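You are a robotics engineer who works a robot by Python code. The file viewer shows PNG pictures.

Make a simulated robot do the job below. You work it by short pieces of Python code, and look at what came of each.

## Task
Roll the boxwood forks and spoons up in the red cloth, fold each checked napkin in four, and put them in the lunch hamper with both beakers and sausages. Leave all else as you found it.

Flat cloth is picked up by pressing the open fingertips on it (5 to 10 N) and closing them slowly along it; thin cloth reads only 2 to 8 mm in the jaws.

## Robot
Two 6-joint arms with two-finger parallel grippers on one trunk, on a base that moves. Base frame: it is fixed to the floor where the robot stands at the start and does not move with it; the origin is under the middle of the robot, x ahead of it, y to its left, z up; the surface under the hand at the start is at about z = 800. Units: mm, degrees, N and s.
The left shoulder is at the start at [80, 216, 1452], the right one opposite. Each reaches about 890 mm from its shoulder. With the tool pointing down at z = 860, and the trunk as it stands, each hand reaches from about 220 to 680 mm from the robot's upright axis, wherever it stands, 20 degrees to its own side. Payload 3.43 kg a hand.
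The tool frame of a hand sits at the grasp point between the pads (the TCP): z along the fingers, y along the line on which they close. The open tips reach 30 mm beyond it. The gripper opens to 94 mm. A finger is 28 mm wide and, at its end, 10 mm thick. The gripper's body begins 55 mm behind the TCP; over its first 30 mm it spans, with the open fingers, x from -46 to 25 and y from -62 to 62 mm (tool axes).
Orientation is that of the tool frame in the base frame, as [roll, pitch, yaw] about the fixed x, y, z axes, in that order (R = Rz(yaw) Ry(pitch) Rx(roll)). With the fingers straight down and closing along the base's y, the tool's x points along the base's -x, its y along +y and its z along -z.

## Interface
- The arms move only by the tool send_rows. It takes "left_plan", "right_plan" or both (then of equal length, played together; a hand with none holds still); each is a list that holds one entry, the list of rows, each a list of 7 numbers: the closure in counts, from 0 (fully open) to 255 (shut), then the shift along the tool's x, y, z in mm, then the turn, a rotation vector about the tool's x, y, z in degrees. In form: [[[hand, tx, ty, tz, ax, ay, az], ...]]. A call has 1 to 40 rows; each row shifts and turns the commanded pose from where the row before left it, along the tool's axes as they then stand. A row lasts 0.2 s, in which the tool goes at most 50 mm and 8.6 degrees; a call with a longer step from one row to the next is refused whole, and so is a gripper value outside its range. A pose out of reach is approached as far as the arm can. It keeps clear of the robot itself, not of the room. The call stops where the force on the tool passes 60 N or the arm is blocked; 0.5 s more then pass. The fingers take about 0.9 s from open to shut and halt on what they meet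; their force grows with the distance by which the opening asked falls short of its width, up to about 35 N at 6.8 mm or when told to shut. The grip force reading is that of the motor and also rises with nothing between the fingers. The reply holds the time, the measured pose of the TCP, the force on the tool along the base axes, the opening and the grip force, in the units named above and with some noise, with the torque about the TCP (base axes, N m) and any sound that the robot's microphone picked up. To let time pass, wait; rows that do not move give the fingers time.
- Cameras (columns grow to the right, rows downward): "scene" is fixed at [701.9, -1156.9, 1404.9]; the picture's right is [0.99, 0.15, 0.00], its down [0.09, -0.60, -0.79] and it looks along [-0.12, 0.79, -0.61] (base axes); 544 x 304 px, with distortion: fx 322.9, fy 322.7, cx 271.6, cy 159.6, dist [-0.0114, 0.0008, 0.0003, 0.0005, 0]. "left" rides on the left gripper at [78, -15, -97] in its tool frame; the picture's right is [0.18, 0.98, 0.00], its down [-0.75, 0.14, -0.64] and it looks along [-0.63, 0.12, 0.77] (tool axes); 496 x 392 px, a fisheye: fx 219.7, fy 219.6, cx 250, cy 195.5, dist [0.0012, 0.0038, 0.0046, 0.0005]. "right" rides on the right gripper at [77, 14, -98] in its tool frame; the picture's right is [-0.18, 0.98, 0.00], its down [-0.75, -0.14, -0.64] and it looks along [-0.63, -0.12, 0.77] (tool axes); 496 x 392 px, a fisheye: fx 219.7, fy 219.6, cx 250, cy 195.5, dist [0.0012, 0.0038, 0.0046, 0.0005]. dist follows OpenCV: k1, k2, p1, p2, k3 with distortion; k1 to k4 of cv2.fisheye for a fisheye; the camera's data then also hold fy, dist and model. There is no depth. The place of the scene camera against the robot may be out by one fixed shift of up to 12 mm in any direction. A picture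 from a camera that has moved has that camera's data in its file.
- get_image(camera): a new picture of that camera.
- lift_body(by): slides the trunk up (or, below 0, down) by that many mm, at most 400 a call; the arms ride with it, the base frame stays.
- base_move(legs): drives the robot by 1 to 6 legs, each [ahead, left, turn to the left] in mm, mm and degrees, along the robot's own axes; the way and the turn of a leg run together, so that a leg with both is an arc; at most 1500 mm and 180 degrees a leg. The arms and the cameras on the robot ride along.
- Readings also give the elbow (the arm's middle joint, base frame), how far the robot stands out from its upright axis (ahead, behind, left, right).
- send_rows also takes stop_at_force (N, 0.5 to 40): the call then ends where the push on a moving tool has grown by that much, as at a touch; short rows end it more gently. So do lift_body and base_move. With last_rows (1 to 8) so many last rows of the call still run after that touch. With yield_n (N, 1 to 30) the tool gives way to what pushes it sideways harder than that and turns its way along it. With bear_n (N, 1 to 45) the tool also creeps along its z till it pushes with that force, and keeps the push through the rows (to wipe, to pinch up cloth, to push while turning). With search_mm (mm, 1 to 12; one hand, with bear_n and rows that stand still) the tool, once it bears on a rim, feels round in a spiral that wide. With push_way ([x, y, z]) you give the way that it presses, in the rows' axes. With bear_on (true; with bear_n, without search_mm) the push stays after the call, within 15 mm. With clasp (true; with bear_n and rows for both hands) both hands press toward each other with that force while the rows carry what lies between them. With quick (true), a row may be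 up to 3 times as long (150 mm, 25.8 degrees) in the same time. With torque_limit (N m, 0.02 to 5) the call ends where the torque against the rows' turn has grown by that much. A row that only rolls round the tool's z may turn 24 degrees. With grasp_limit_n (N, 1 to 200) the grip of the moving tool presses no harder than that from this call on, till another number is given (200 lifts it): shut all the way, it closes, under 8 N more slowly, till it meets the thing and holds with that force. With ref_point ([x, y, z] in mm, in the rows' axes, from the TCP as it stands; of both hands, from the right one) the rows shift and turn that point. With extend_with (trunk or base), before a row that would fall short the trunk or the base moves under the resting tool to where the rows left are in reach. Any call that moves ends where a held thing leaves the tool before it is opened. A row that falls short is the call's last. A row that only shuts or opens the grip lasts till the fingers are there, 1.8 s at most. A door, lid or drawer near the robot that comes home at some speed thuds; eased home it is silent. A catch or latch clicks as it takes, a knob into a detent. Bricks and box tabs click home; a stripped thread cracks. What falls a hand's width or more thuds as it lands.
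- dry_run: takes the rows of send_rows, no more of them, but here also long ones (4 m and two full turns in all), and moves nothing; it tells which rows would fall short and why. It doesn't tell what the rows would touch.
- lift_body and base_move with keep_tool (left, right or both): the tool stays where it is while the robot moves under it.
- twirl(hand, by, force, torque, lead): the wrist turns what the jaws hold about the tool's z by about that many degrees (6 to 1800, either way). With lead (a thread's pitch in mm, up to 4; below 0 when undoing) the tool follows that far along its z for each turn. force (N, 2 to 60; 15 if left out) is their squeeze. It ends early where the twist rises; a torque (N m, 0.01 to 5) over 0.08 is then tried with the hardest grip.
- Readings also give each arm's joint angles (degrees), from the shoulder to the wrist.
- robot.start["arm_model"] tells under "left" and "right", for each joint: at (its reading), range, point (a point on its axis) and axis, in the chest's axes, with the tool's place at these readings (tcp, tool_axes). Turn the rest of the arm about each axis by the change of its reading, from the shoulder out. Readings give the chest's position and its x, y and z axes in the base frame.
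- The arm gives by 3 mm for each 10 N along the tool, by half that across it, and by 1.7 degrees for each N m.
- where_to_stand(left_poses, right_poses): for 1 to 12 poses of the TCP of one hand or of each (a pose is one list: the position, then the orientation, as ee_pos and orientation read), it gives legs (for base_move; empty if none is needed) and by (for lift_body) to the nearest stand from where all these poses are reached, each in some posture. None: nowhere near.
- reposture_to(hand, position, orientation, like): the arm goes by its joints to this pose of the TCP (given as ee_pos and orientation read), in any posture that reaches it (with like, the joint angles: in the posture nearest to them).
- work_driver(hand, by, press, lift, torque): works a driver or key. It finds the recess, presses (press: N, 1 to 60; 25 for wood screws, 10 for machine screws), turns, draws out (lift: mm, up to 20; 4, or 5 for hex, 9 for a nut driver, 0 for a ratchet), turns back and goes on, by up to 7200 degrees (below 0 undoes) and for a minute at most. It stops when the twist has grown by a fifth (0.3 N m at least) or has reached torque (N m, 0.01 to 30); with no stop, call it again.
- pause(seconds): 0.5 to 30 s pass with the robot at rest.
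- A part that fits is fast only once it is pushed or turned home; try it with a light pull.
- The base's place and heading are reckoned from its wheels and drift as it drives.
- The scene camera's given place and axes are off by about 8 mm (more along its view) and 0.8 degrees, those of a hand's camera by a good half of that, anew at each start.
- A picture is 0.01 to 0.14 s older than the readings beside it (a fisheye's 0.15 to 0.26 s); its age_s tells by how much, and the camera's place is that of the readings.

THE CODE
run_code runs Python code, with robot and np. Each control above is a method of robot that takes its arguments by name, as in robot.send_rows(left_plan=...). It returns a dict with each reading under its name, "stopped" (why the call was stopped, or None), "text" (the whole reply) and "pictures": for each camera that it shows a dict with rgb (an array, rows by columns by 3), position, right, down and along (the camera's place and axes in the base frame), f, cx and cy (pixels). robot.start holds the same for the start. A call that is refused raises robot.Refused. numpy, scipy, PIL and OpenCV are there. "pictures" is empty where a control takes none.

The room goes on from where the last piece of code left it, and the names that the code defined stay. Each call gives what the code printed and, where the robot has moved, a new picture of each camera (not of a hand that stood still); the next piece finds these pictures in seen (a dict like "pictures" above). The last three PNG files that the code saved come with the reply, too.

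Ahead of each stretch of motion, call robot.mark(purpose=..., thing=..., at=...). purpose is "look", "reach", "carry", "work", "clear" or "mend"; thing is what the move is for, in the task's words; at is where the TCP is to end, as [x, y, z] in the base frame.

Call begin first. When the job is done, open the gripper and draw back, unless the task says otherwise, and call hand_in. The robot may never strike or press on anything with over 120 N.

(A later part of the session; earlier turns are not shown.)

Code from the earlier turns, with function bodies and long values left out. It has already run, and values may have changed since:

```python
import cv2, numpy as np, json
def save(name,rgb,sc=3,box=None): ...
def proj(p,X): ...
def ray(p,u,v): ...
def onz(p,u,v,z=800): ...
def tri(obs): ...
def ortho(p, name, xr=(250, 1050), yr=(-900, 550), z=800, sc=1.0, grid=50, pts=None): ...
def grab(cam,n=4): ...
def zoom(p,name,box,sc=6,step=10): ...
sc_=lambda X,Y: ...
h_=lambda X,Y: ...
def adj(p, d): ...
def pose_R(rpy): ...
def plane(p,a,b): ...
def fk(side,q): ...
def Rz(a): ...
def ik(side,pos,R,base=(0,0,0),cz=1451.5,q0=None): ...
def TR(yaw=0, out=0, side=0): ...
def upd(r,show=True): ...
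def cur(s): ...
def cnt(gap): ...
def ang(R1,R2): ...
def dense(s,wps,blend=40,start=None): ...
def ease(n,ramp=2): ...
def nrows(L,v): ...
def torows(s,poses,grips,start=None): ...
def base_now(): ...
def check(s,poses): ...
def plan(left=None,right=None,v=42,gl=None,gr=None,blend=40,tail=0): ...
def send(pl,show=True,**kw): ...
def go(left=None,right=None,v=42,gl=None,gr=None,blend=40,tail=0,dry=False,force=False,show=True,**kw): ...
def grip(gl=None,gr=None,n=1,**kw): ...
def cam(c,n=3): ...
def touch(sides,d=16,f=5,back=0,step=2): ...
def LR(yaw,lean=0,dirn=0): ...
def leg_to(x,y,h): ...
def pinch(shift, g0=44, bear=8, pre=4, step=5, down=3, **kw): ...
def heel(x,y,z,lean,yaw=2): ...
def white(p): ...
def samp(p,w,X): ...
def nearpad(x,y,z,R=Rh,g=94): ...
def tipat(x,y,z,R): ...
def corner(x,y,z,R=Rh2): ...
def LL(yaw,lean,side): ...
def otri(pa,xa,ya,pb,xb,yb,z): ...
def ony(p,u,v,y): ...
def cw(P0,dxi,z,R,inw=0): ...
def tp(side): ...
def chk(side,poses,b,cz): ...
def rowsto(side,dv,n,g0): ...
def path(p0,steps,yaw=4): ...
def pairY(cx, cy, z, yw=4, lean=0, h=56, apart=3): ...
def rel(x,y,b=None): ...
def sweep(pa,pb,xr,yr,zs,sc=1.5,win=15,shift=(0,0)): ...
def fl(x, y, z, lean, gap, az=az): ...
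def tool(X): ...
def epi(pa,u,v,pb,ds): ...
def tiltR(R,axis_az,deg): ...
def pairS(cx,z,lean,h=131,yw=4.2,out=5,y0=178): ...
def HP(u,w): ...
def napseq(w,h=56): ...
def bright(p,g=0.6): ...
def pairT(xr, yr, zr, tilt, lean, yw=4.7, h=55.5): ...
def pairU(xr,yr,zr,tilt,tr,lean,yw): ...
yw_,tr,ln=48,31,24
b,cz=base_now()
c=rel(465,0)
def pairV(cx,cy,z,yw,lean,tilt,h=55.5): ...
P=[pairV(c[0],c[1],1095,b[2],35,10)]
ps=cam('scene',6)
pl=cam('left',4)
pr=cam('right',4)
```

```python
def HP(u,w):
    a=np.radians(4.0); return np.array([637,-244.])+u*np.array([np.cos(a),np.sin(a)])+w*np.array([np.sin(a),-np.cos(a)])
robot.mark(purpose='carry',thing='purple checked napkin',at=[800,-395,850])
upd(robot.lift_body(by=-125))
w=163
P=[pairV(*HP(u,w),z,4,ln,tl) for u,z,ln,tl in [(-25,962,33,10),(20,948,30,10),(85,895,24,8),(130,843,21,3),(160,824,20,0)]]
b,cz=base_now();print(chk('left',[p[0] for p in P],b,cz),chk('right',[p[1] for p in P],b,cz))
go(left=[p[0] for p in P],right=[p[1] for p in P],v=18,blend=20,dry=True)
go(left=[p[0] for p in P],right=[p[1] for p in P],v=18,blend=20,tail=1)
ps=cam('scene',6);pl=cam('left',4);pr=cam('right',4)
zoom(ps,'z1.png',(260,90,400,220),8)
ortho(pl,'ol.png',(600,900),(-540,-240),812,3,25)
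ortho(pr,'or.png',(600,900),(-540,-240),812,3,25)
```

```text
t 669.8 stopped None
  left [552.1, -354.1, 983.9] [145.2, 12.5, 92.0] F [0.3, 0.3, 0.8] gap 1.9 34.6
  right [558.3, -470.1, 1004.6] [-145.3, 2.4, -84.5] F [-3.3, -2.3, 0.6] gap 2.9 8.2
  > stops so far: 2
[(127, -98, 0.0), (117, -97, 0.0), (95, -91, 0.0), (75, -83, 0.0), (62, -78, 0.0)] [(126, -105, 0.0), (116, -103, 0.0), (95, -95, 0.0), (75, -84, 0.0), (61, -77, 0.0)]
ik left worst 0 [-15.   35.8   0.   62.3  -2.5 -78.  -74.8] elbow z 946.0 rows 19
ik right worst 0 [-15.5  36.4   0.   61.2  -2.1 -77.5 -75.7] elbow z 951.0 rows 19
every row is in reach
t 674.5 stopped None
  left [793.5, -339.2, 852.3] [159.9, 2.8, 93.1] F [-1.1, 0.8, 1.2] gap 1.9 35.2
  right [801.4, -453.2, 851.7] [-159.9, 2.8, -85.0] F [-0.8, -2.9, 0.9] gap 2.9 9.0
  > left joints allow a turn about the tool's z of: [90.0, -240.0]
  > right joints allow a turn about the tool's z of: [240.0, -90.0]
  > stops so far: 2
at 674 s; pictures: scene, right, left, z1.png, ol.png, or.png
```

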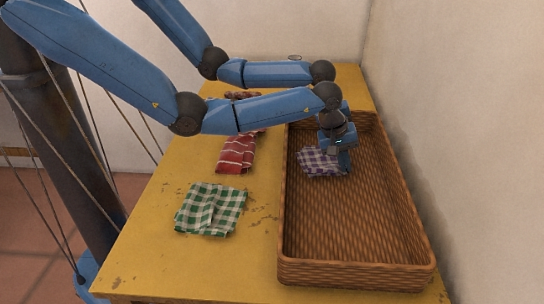

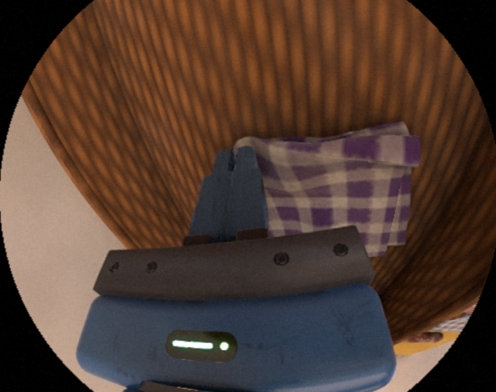

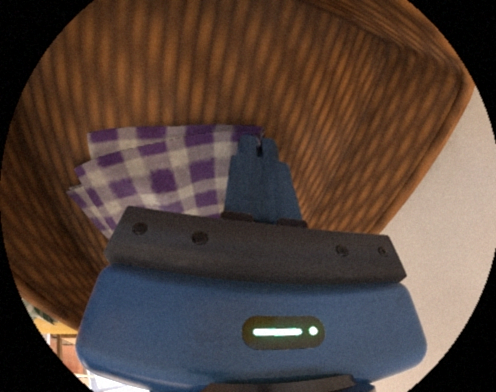

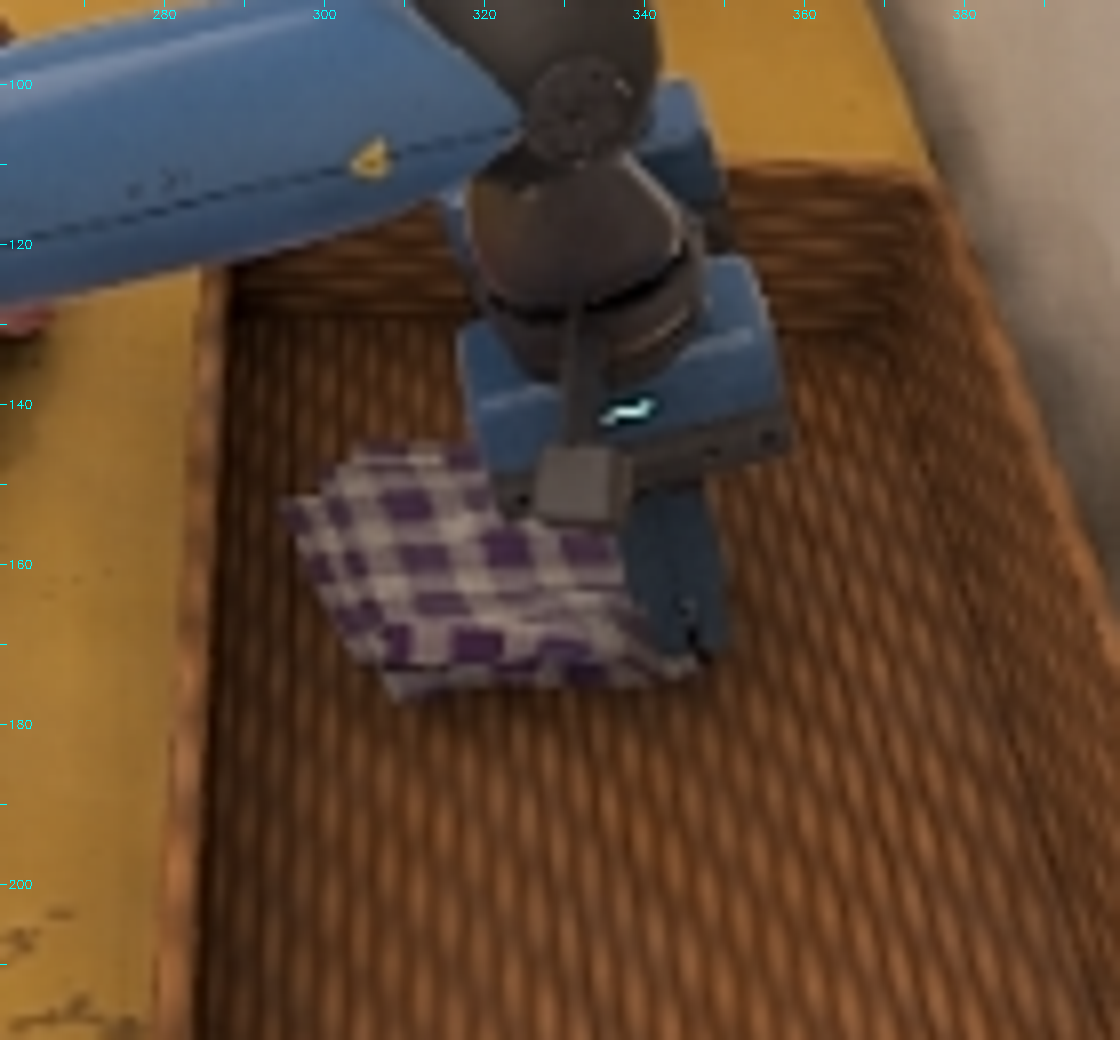

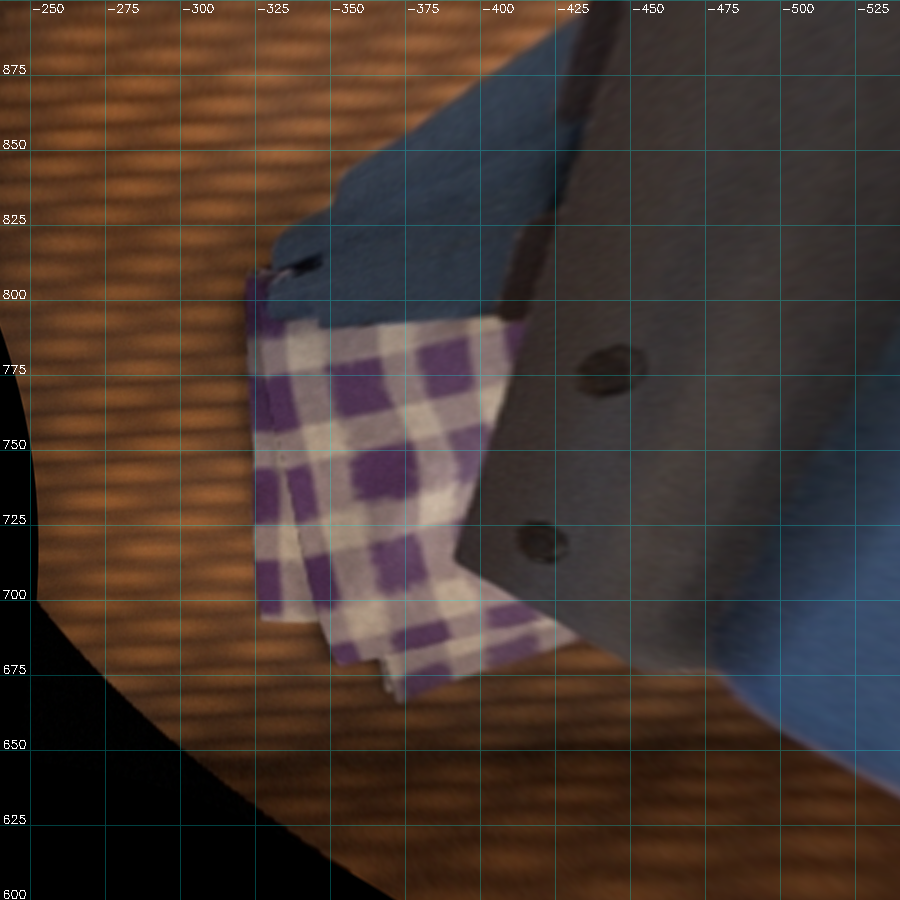

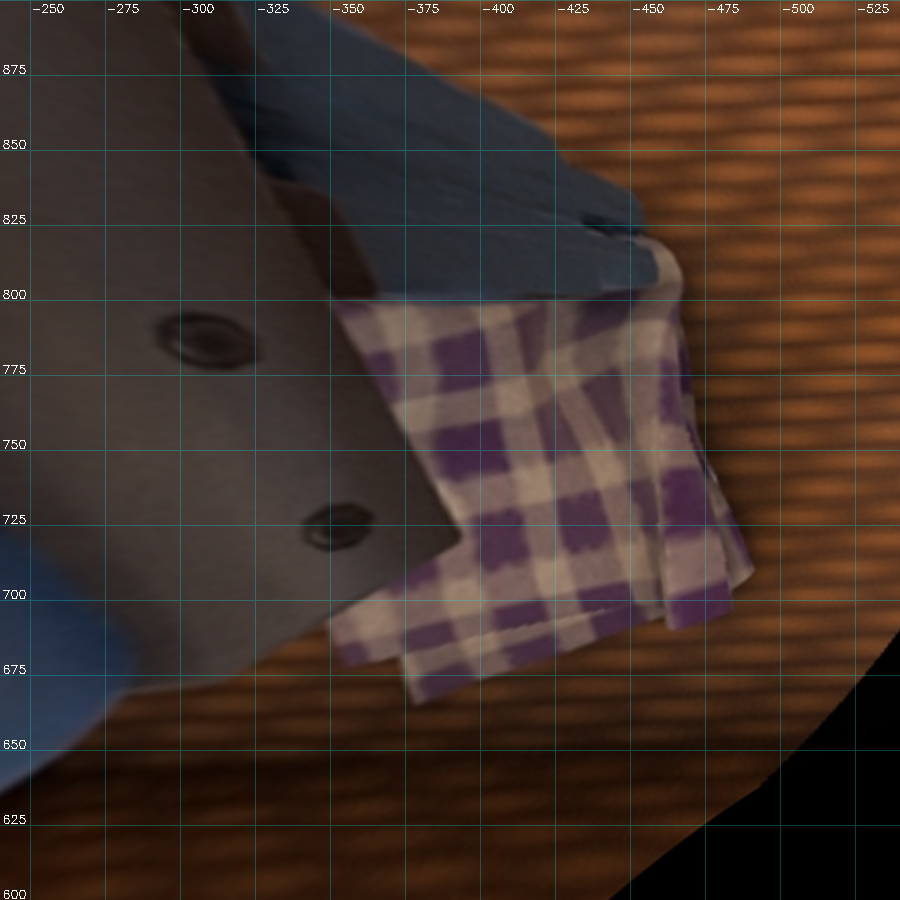

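```python
robot.mark(purpose='clear',thing='purple checked napkin',at=[740,-400,960])
grip(cnt(18),cnt(18),n=2,show=False)
P=[pairY(*HP(u,w),z,4,ln,h=h) for u,z,ln,h in [(174,826,20,56),(178,850,21,57),(130,935,28,64)]]
go(left=[p[0] for p in P],right=[p[1] for p in P],v=20,blend=10,tail=1)
ps=cam('scene',6);pl=cam('left',4);pr=cam('right',4)
zoom(ps,'z1.png',(260,90,400,220),8)
ortho(pl,'ol.png',(600,930),(-540,-220),812,3,25)
ortho(pr,'or.png',(600,930),(-540,-220),812,3,25)
```

```text
t 678.1 stopped None
  left [759.8, -333.0, 961.5] [152.3, 2.8, 92.4] F [0.4, 0.5, 0.5] gap 17.9 0.0
  right [768.9, -463.8, 961.0] [-151.8, 2.8, -84.5] F [0.0, -1.5, -0.8] gap 17.9 0.1
  > left joints allow a turn about the tool's z of: [90.0, -240.0]
  > right joints allow a turn about the tool's z of: [240.0, -90.0]
  > stops so far: 2
at 678 s; pictures: scene, right, left, z1.png, ol.png, or.png
```

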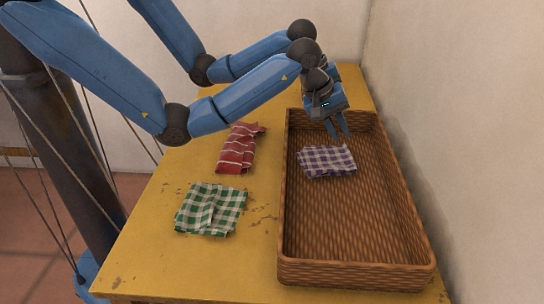

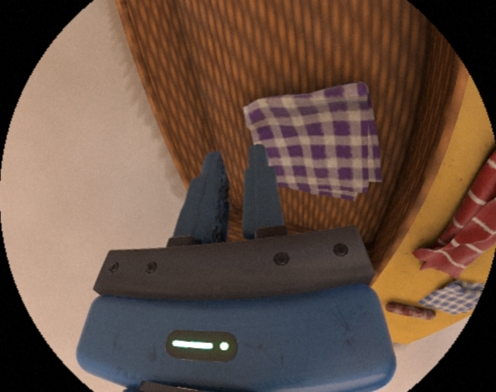

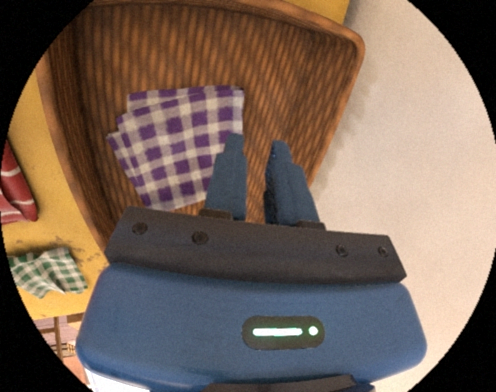

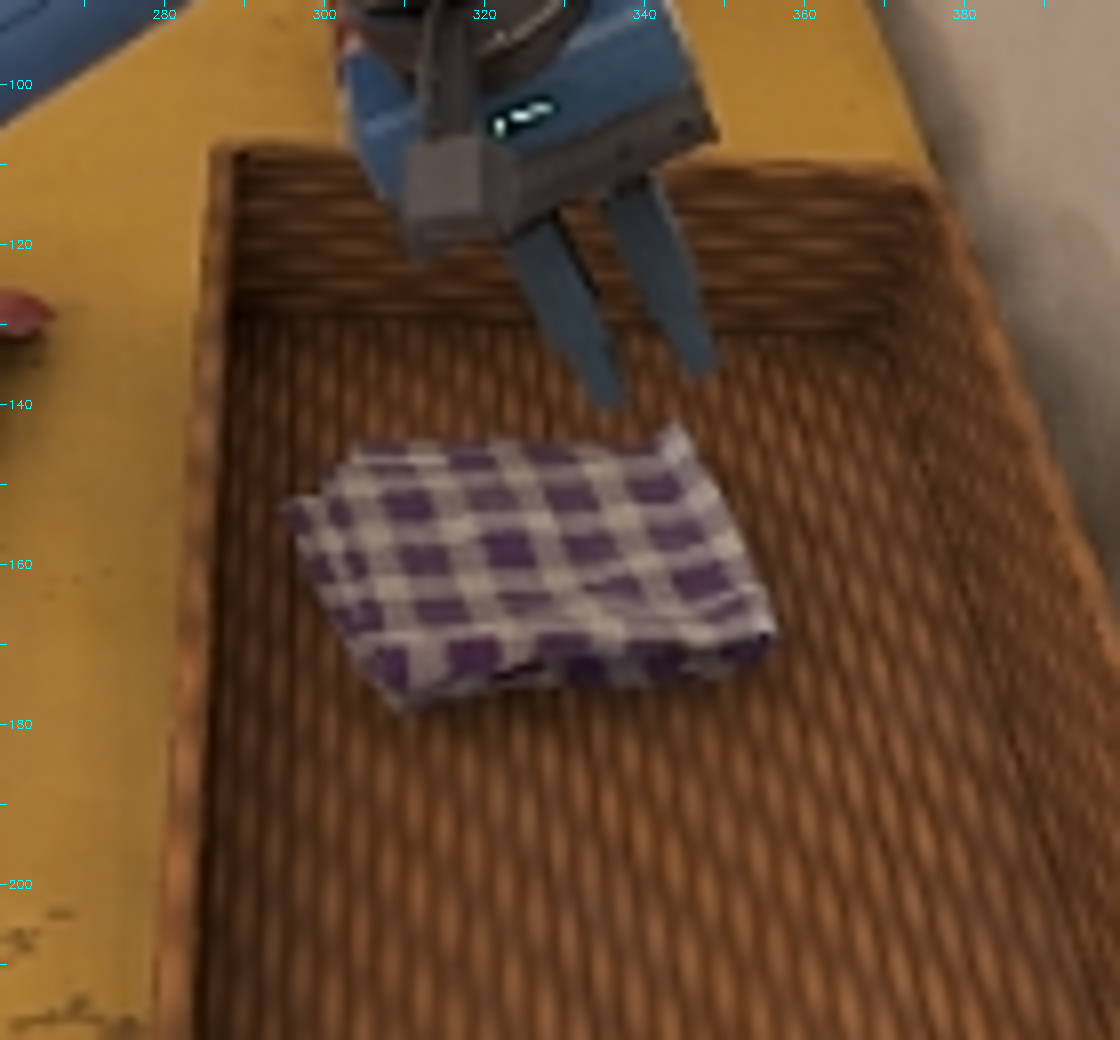

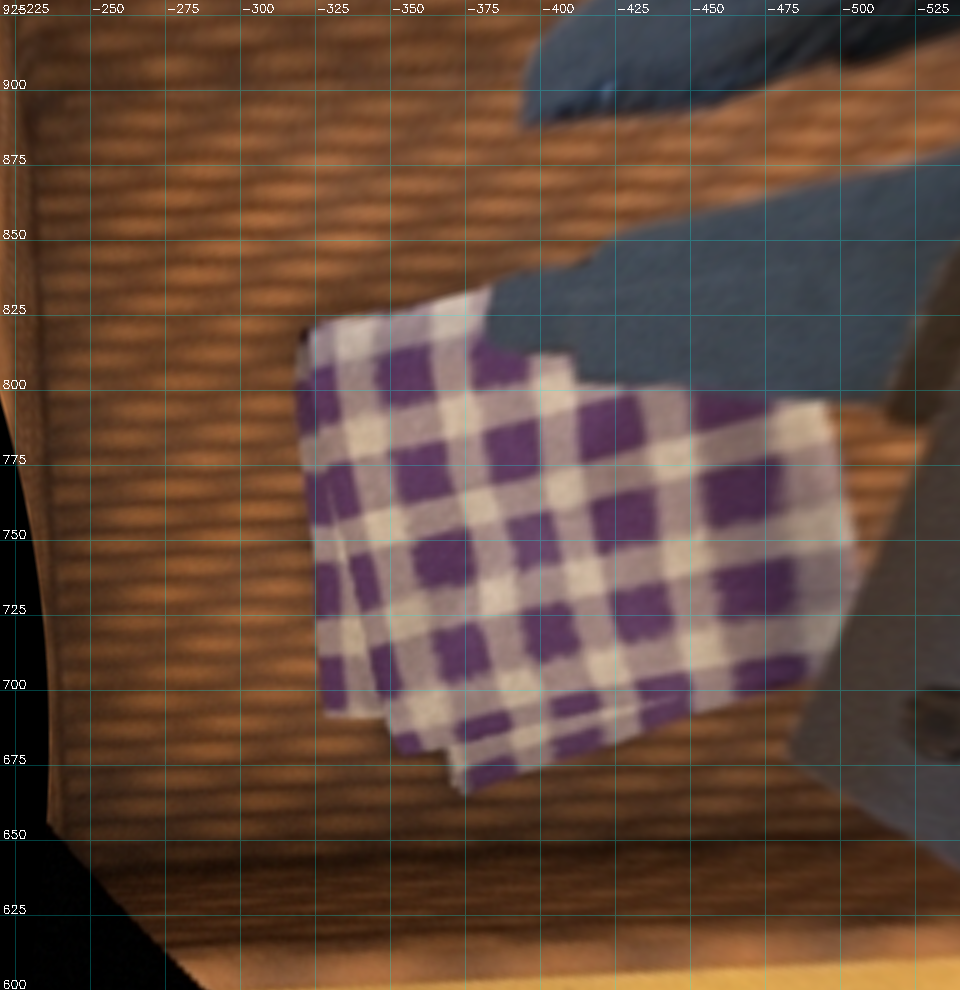

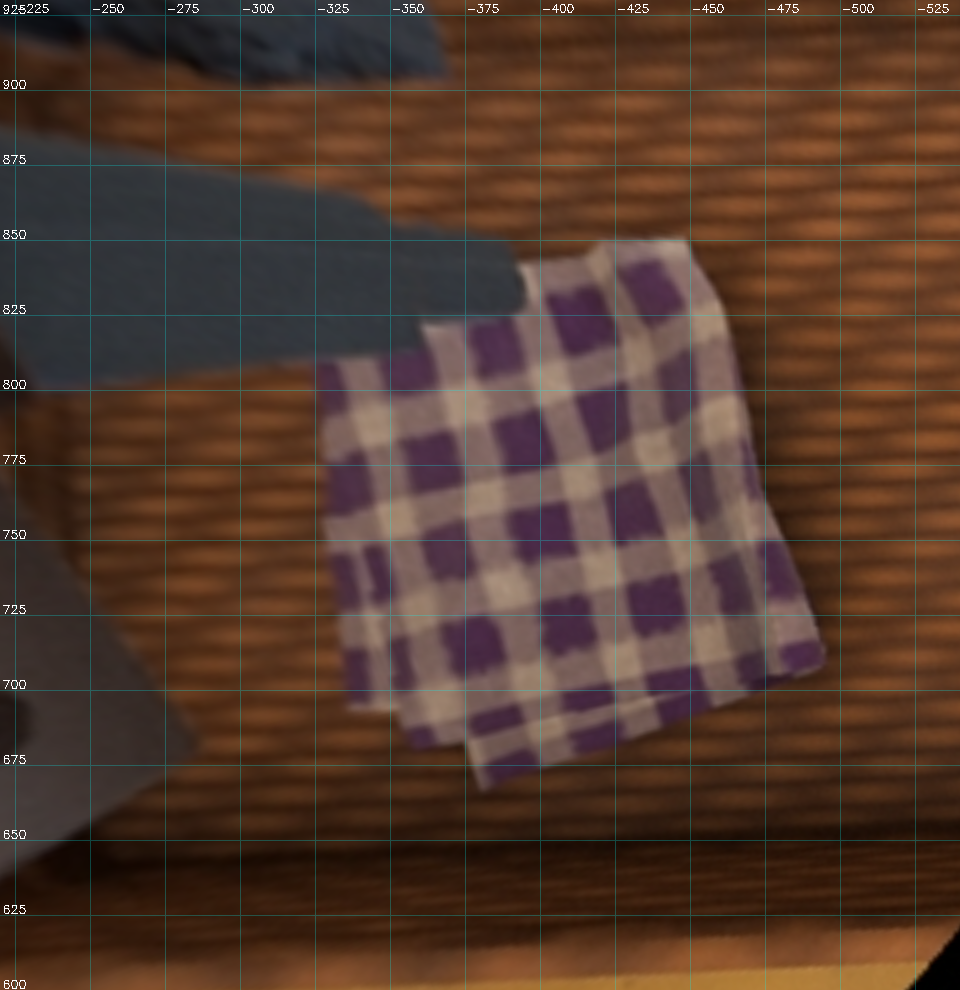

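```python
ps=cam('scene',10)
zoom(ps,'z1.png',(160,170,270,250),11)
ortho(ps,'os.png',(380,600),(-740,-500),808,5,20)
for b in ([105,-535,-6],[95,-535,-8],[80,-535,-10]):
    P=[pairY(425,-625,803,4,4,h=60),pairY(430,-625,880,4,16,h=60),pairY(520,-625,985,4,36,h=60)]+[pairY(*HP(u,470),z,4,ln,h=60) for u,z,ln in [(-60,970,34),(20,950,28),(150,822,22),(168,826,23)]]
    print(b,chk('left',[p[0] for p in P],b,1308),'\n',chk('right',[p[1] for p in P],b,1308))
```

```text
[105, -535, -6] [(120, -108, 0.0), (133, -114, 4.1), (137, -114, 0.6), (111, -106, 0.0), (96, -101, 0.0), (42, -68, 0.0), (35, -64, 0.0)] 
 [(126, -108, 0.0), (141, -109, 0.0), (146, -107, 5.5), (130, -104, 0.0), (110, -102, 0.0), (56, -73, 0.0), (50, -70, 0.0)]
[95, -535, -8] [(120, -108, 0.0), (133, -114, 3.7), (137, -114, 0.0), (111, -106, 0.0), (96, -101, 0.0), (42, -68, 0.0), (34, -64, 0.0)] 
 [(123, -108, 0.0), (139, -110, 0.0), (144, -106, 0.0), (127, -103, 0.0), (106, -101, 0.0), (48, -69, 0.0), (41, -65, 0.0)]
[80, -535, -10] [(120, -108, 0.0), (133, -114, 2.8), (137, -113, 0.0), (111, -105, 0.0), (95, -100, 0.0), (38, -67, 0.0), (30, -62, 0.0)] 
 [(120, -109, 0.0), (135, -110, 0.0), (140, -106, 0.0), (122, -102, 0.0), (101, -99, 0.0), (34, -63, 0.0), (23, -56, 2.4)]
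at 678 s; pictures: z1.png, os.png
```

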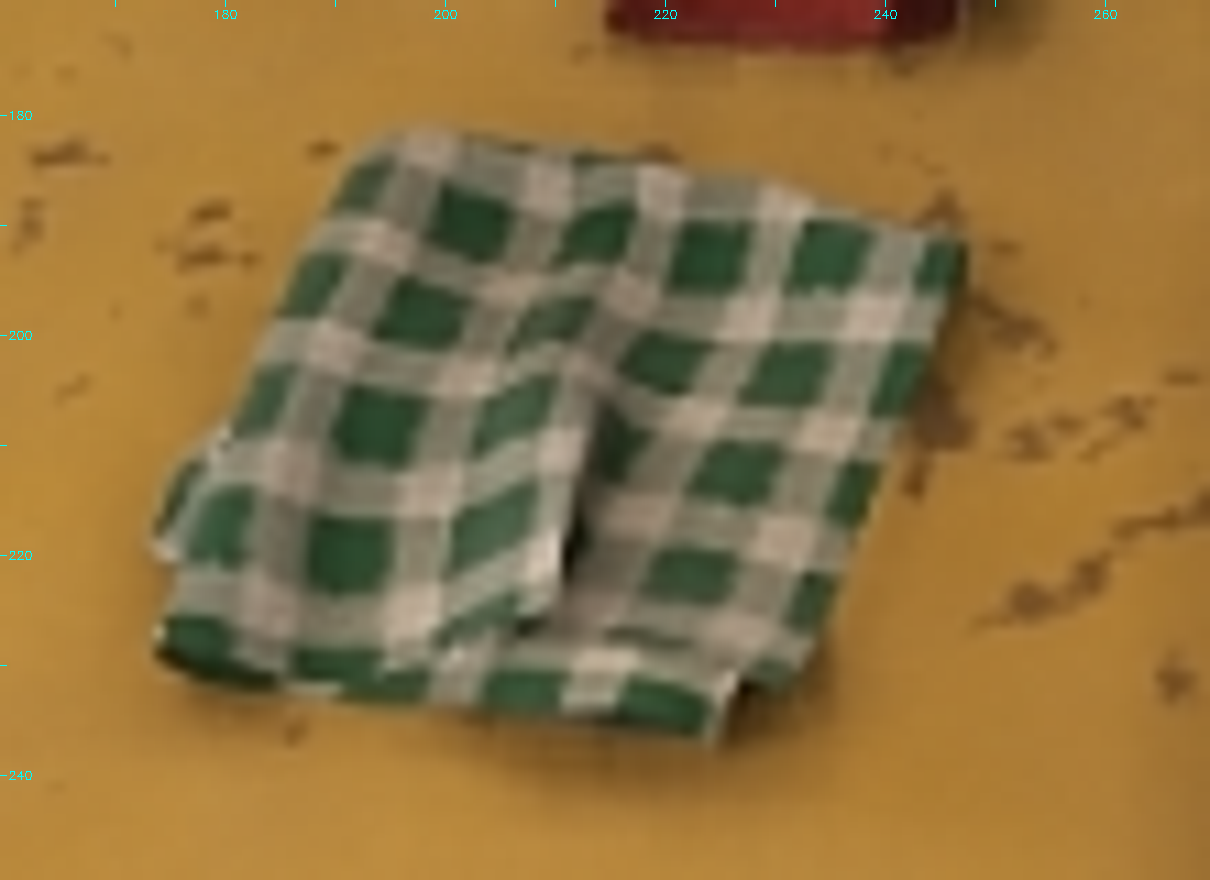

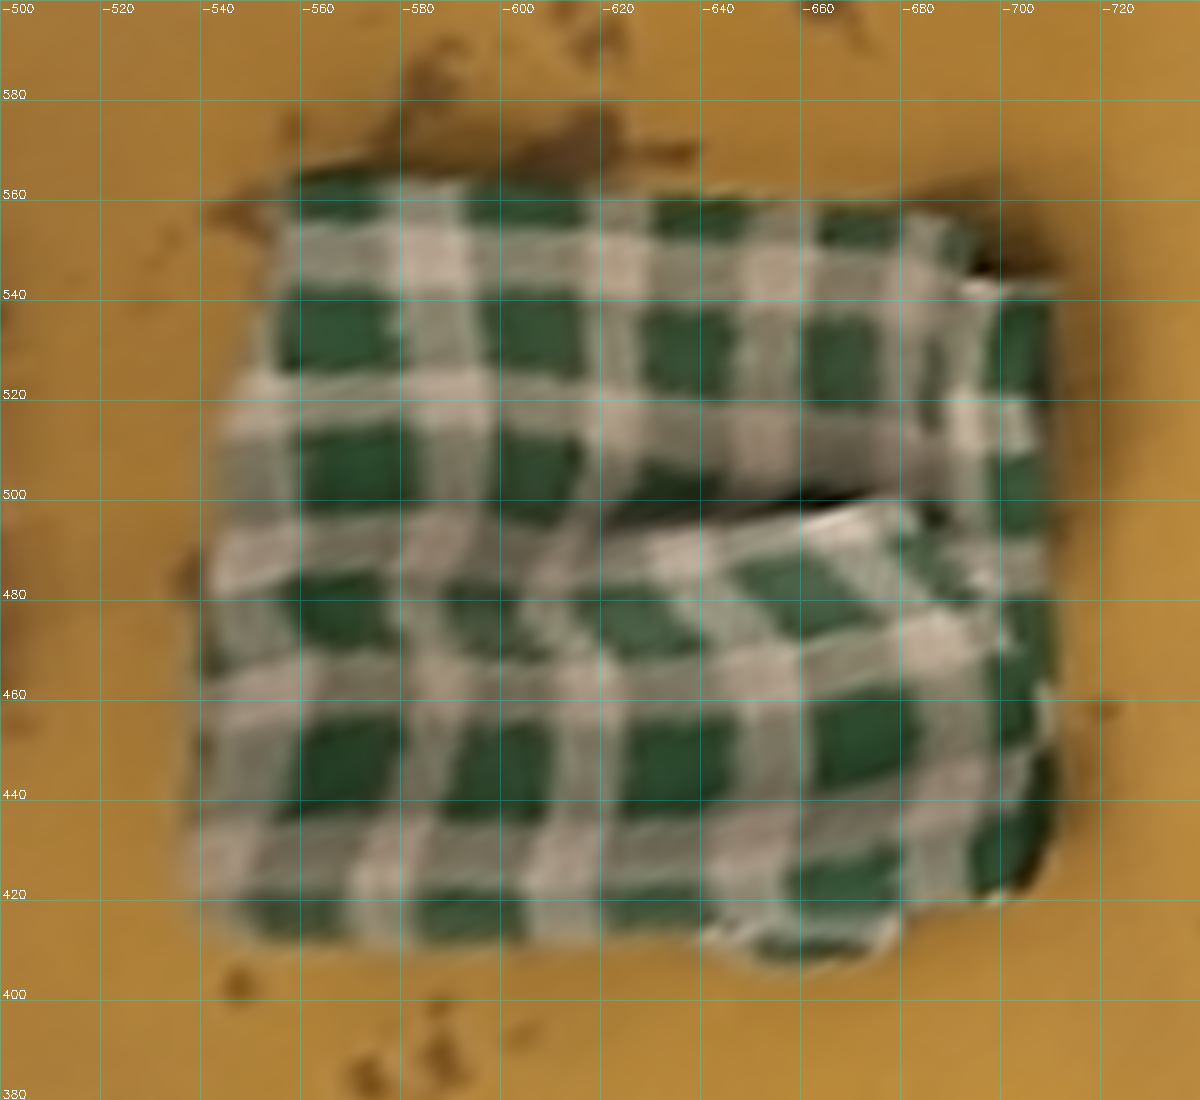

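```python
robot.mark(purpose='reach',thing='green checked napkin',at=[430,-620,905])
b,cz=base_now()
b2=[95,-535,-8]
tgt=np.array([440,-618.]); q=Rz(b2[2])[:2,:2].T@(tgt-b2[:2]); c=rel(*q); yw_=b[2]-b2[2]+2
print(q,c,yw_)
m=rel(520,-10)
P=[pairY(m[0],m[1],945,7,30,h=64),pairY(c[0],c[1],885,yw_,21,h=62)]
print(chk('left',[p[0] for p in P],b,cz),chk('right',[p[1] for p in P],b,cz))
go(left=[p[0] for p in P],right=[p[1] for p in P],v=36,gl=cnt(50),gr=cnt(50),dry=True)
```

```text
[353.1938511  -34.17752987] [ 460.57558717 -453.3895969 ] 13.3
[(123, -104, 0.0), (134, -111, 0.0)] [(124, -103, 0.0), (140, -104, 0.0)]
ik left worst 0 [ -47.1   -8.4    0.   134.9  -17.  -111.3  -41.8] elbow z 945.0 rows 12
ik right worst 0 [ -24.7  -14.6    0.   140.3   -2.4 -104.7  -76.9] elbow z 944.0 rows 12
every row is in reach
at 678 s; pictures: scene
```

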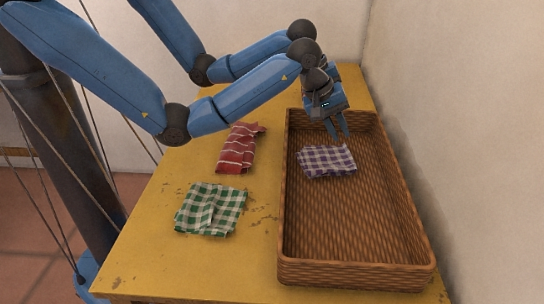

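```python
go(left=[p[0] for p in P],right=[p[1] for p in P],v=36,gl=cnt(50),gr=cnt(50))
upd(robot.base_move(legs=[leg_to(95,-533,-8)]))
print(base_now(),tp('left'),tp('right'))
ps=cam('scene',6);pl=cam('left',5);pr=cam('right',5)
ortho(pl,'ol.png',(370,600),(-740,-500),810,5,20)
ortho(pr,'or.png',(370,600),(-740,-500),810,5,20)
zoom(bright(pr,0.8),'zr.png',(180,20,440,240),5)
```

```text
t 680.8 stopped None
  left [434.8, -394.2, 911.9] [158.7, 2.6, 102.4] F [1.2, 0.6, 1.9] gap 49.9 0.0
  right [464.0, -517.6, 914.8] [-159.2, 2.5, -75.5] F [-1.2, -0.9, 1.9] gap 49.9 0.1
  > left joints allow a turn about the tool's z of: [130.0, -210.0]
  > right joints allow a turn about the tool's z of: [240.0, -90.0]
  > stops so far: 2
t 682.4 stopped None
  left [426.5, -554.8, 912.1] [158.8, 2.5, 91.2] F [-0.1, 0.0, 0.0] gap 49.9 0.1
  right [431.2, -681.7, 914.7] [-159.1, 2.9, -86.7] F [-1.7, -2.8, -1.1] gap 49.9 0.1
  > stops so far: 2
([97.0, -534.9, -7.6], 1308.5) [ 437.371908   -555.79255541  884.15690693] [ 441.80277242 -679.66836837  886.70975724]
at 682 s; pictures: scene, right, left, ol.png, or.png, zr.png
```

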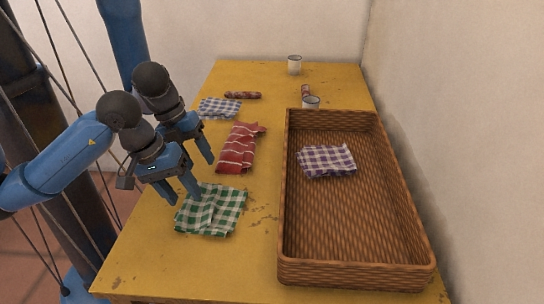

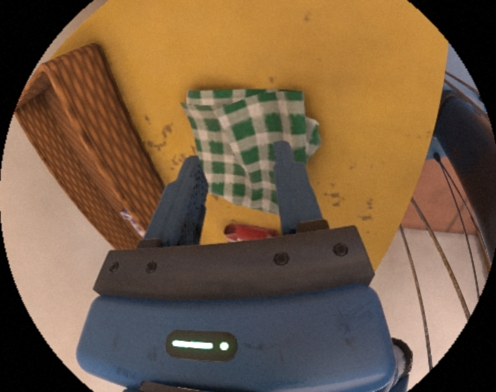

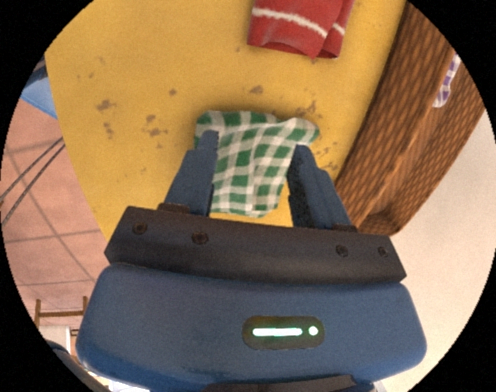

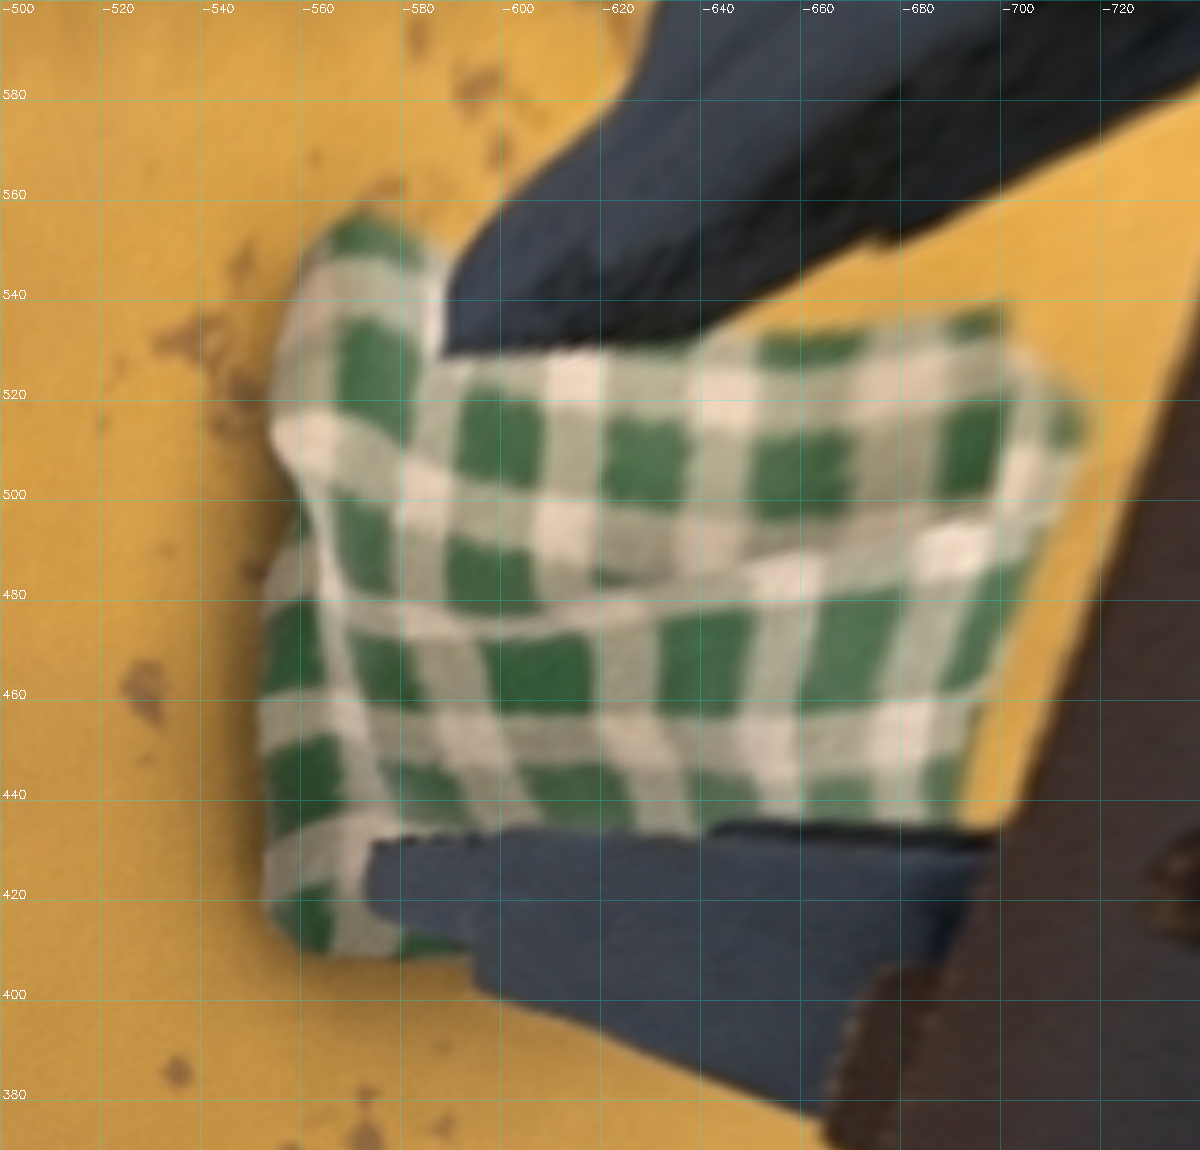

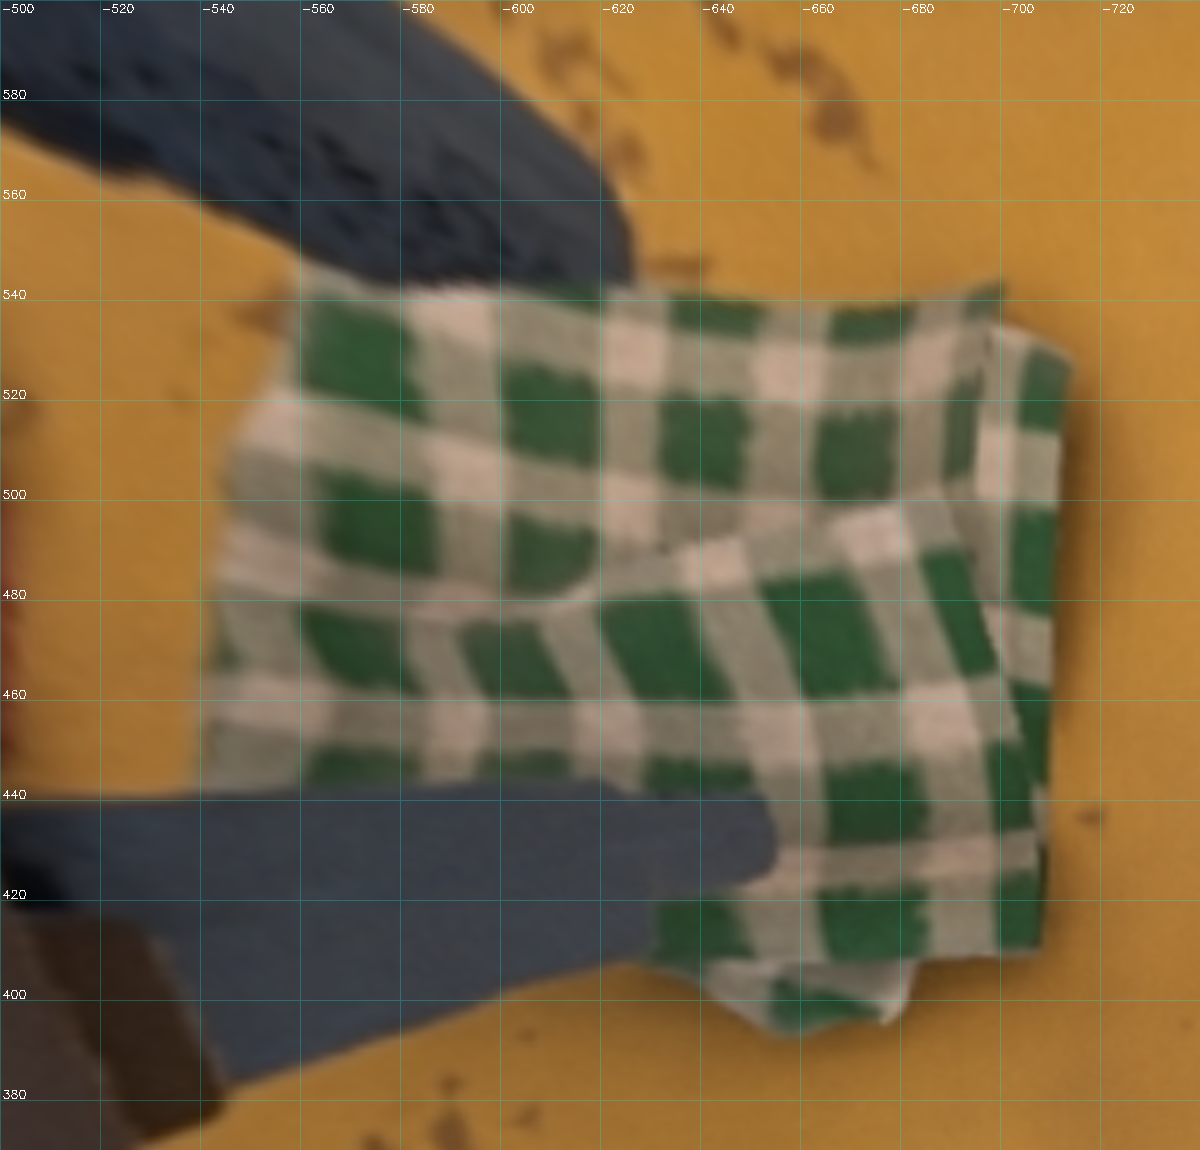

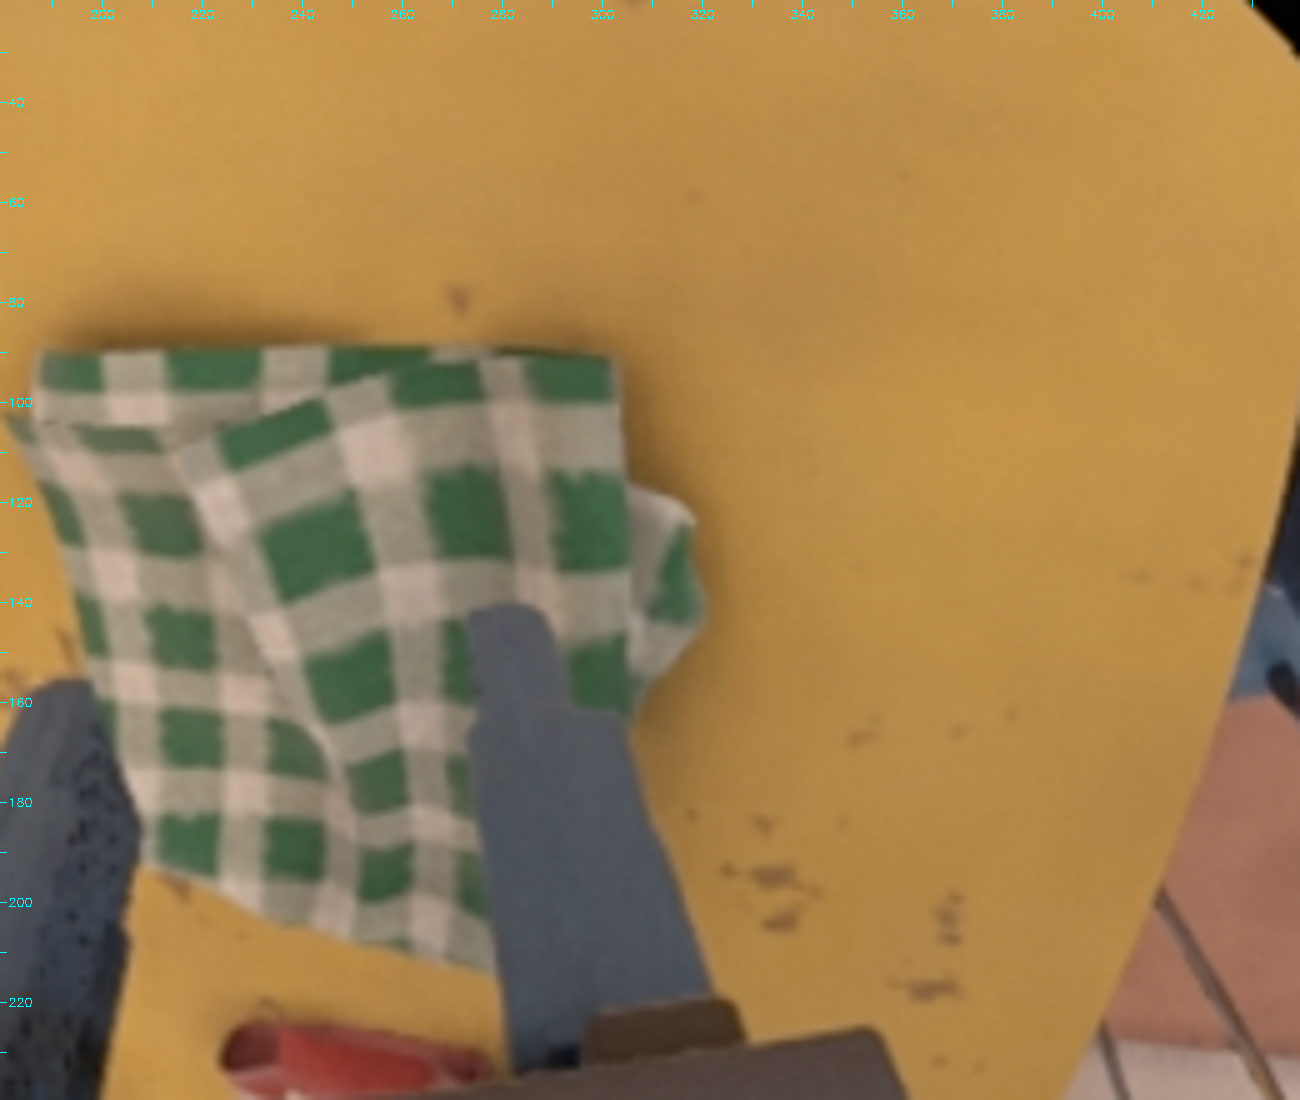

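```python
b,cz=base_now()
def gpose(z,y=-565,tl=4,lnN=9,lnF=0):
    RF=tiltR(LR(-180,lnF,180),-90,tl); RN=tiltR(LR(0,lnN,0),-90,tl*0.7)
    return tipat(530,y-1,z,RF),tipat(425,y,z,RN)
for cz_ in (1308,1335,1360):
    print(cz_,chk('left',[gpose(830)[0],gpose(803,-582)[0]],b,cz_),chk('right',[gpose(830)[1],gpose(803,-582)[1]],b,cz_))
mid=pairY(470,-595,872,-45,16,h=62)
L=[mid[0],gpose(845,lnN=14,lnF=-8)[0],gpose(812)[0]];Rr=[mid[1],gpose(845,lnN=14,lnF=-8)[1],gpose(812)[1]]
go(left=L,right=Rr,v=30,dry=True)
```

```text
1308 [(108, -114, 1.0), (102, -109, 0.0)] [(121, -112, 0.0), (119, -107, 0.0)]
1335 [(104, -109, 0.0), (98, -104, 0.0)] [(117, -107, 0.0), (115, -102, 0.0)]
1360 [(101, -105, 0.0), (95, -100, 0.0)] [(113, -103, 0.0), (111, -98, 0.0)]
ik left worst 0 [ -26.2    7.7    0.   105.6    3.6 -111.1 -144.8] elbow z 944.0 rows 20
ik right worst 9.5 [ -48.1   -3.9    0.   118.6   -8.4 -109.5   37.1] elbow z 944.0 rows 20
right hand would fall short: row 9 (row 9: joint 5 at its end (1 is at the shoulder); short by 6.0 mm and 5.0 degrees; no clear posture reaches the last pose from here; it does with the base 71.0 mm ahead and 71.0 to the left; with extend_with the robot looks for a place from which the rows are in reach)
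at 682 s; pictures: scene
```

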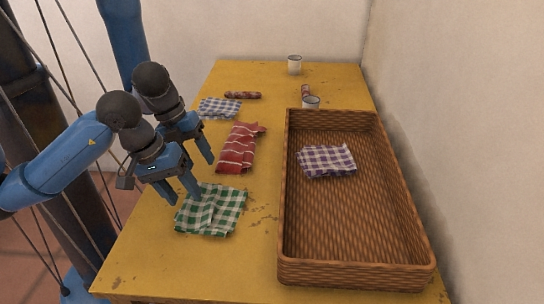

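```python
robot.mark(purpose='reach',thing='green checked napkin',at=[530,-562,860])
upd(robot.lift_body(by=50))
b,cz=base_now()
mL,mR=pairY(468,-590,890,-45,0,h=64)
def relean(P,ln,az):
    t=P[0]+P[1]@[0,0,30]; return tipat(*t,tiltR(P[1],az,ln))
mL=relean(mL,14,0); mR=relean(mR,18,10)
G=gpose(835,-562,lnN=11,lnF=-2)
L=[mL,G[0]];Rr=[mR,G[1]]
print(chk('left',L,b,cz),chk('right',Rr,b,cz))
go(left=L,right=Rr,v=30,gl=cnt(42),gr=cnt(42),dry=True)
```

```text
t 683.7 stopped None
  left [427.1, -552.6, 961.4] [158.8, 2.6, 91.2] F [0.0, 0.0, 1.2] gap 49.9 0.1
  right [431.5, -679.7, 964.2] [-159.2, 2.8, -86.7] F [0.3, -2.8, 0.0] gap 49.9 0.1
  > stops so far: 2
[(119, -108, 0.0), (103, -105, 0.0)] [(134, -96, 0.0), (115, -102, 0.0)]
ik left worst 0 [ -26.6    5.4    0.   103.4    2.3 -105.  -145.1] elbow z 994.0 rows 19
ik right worst 0 [ -49.3   -5.8    0.   115.3   -9.6 -102.9   38.9] elbow z 994.0 rows 19
every row is in reach
at 684 s; pictures: scene, right, left
```

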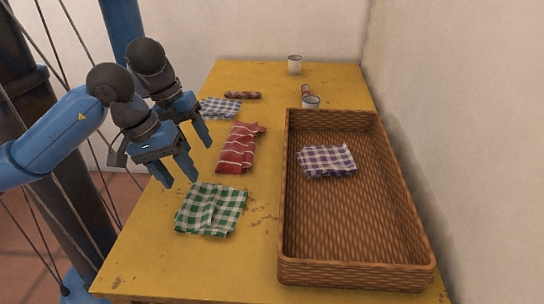

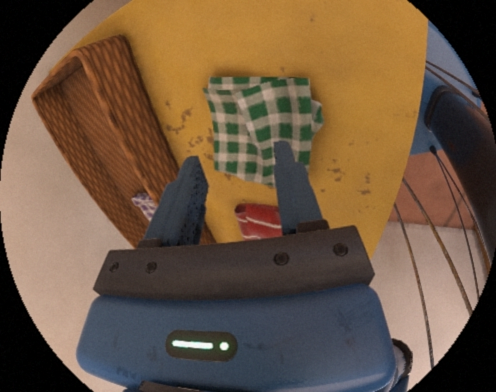

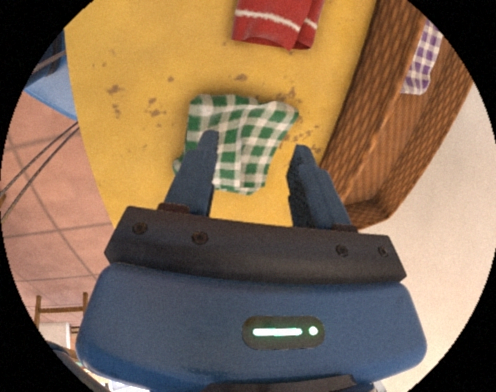

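```python
go(left=L,right=Rr,v=30,gl=cnt(42),gr=cnt(42),tail=1)
ps=cam('scene',6);pl=cam('left',5);pr=cam('right',5)
ortho(pl,'ol.png',(440,620),(-700,-480),810,5,20)
ortho(pr,'or.png',(350,530),(-700,-480),810,5,20)
zoom(ps,'z1.png',(160,140,280,250),9)
```

```text
t 688.0 stopped None
  left [528.6, -561.0, 865.6] [176.1, -2.1, 0.1] F [0.5, -0.7, 1.4] gap 41.9 0.0
  right [419.8, -560.7, 864.9] [-177.1, 11.1, -179.6] F [-1.7, -4.4, 1.1] gap 41.9 0.1
  > left joints allow a turn about the tool's z of: [20.0, -310.0]
  > right joints allow a turn about the tool's z of: [40.0, -170.0]
  > stops so far: 2
at 688 s; pictures: scene, right, left, ol.png, or.png, z1.png
```

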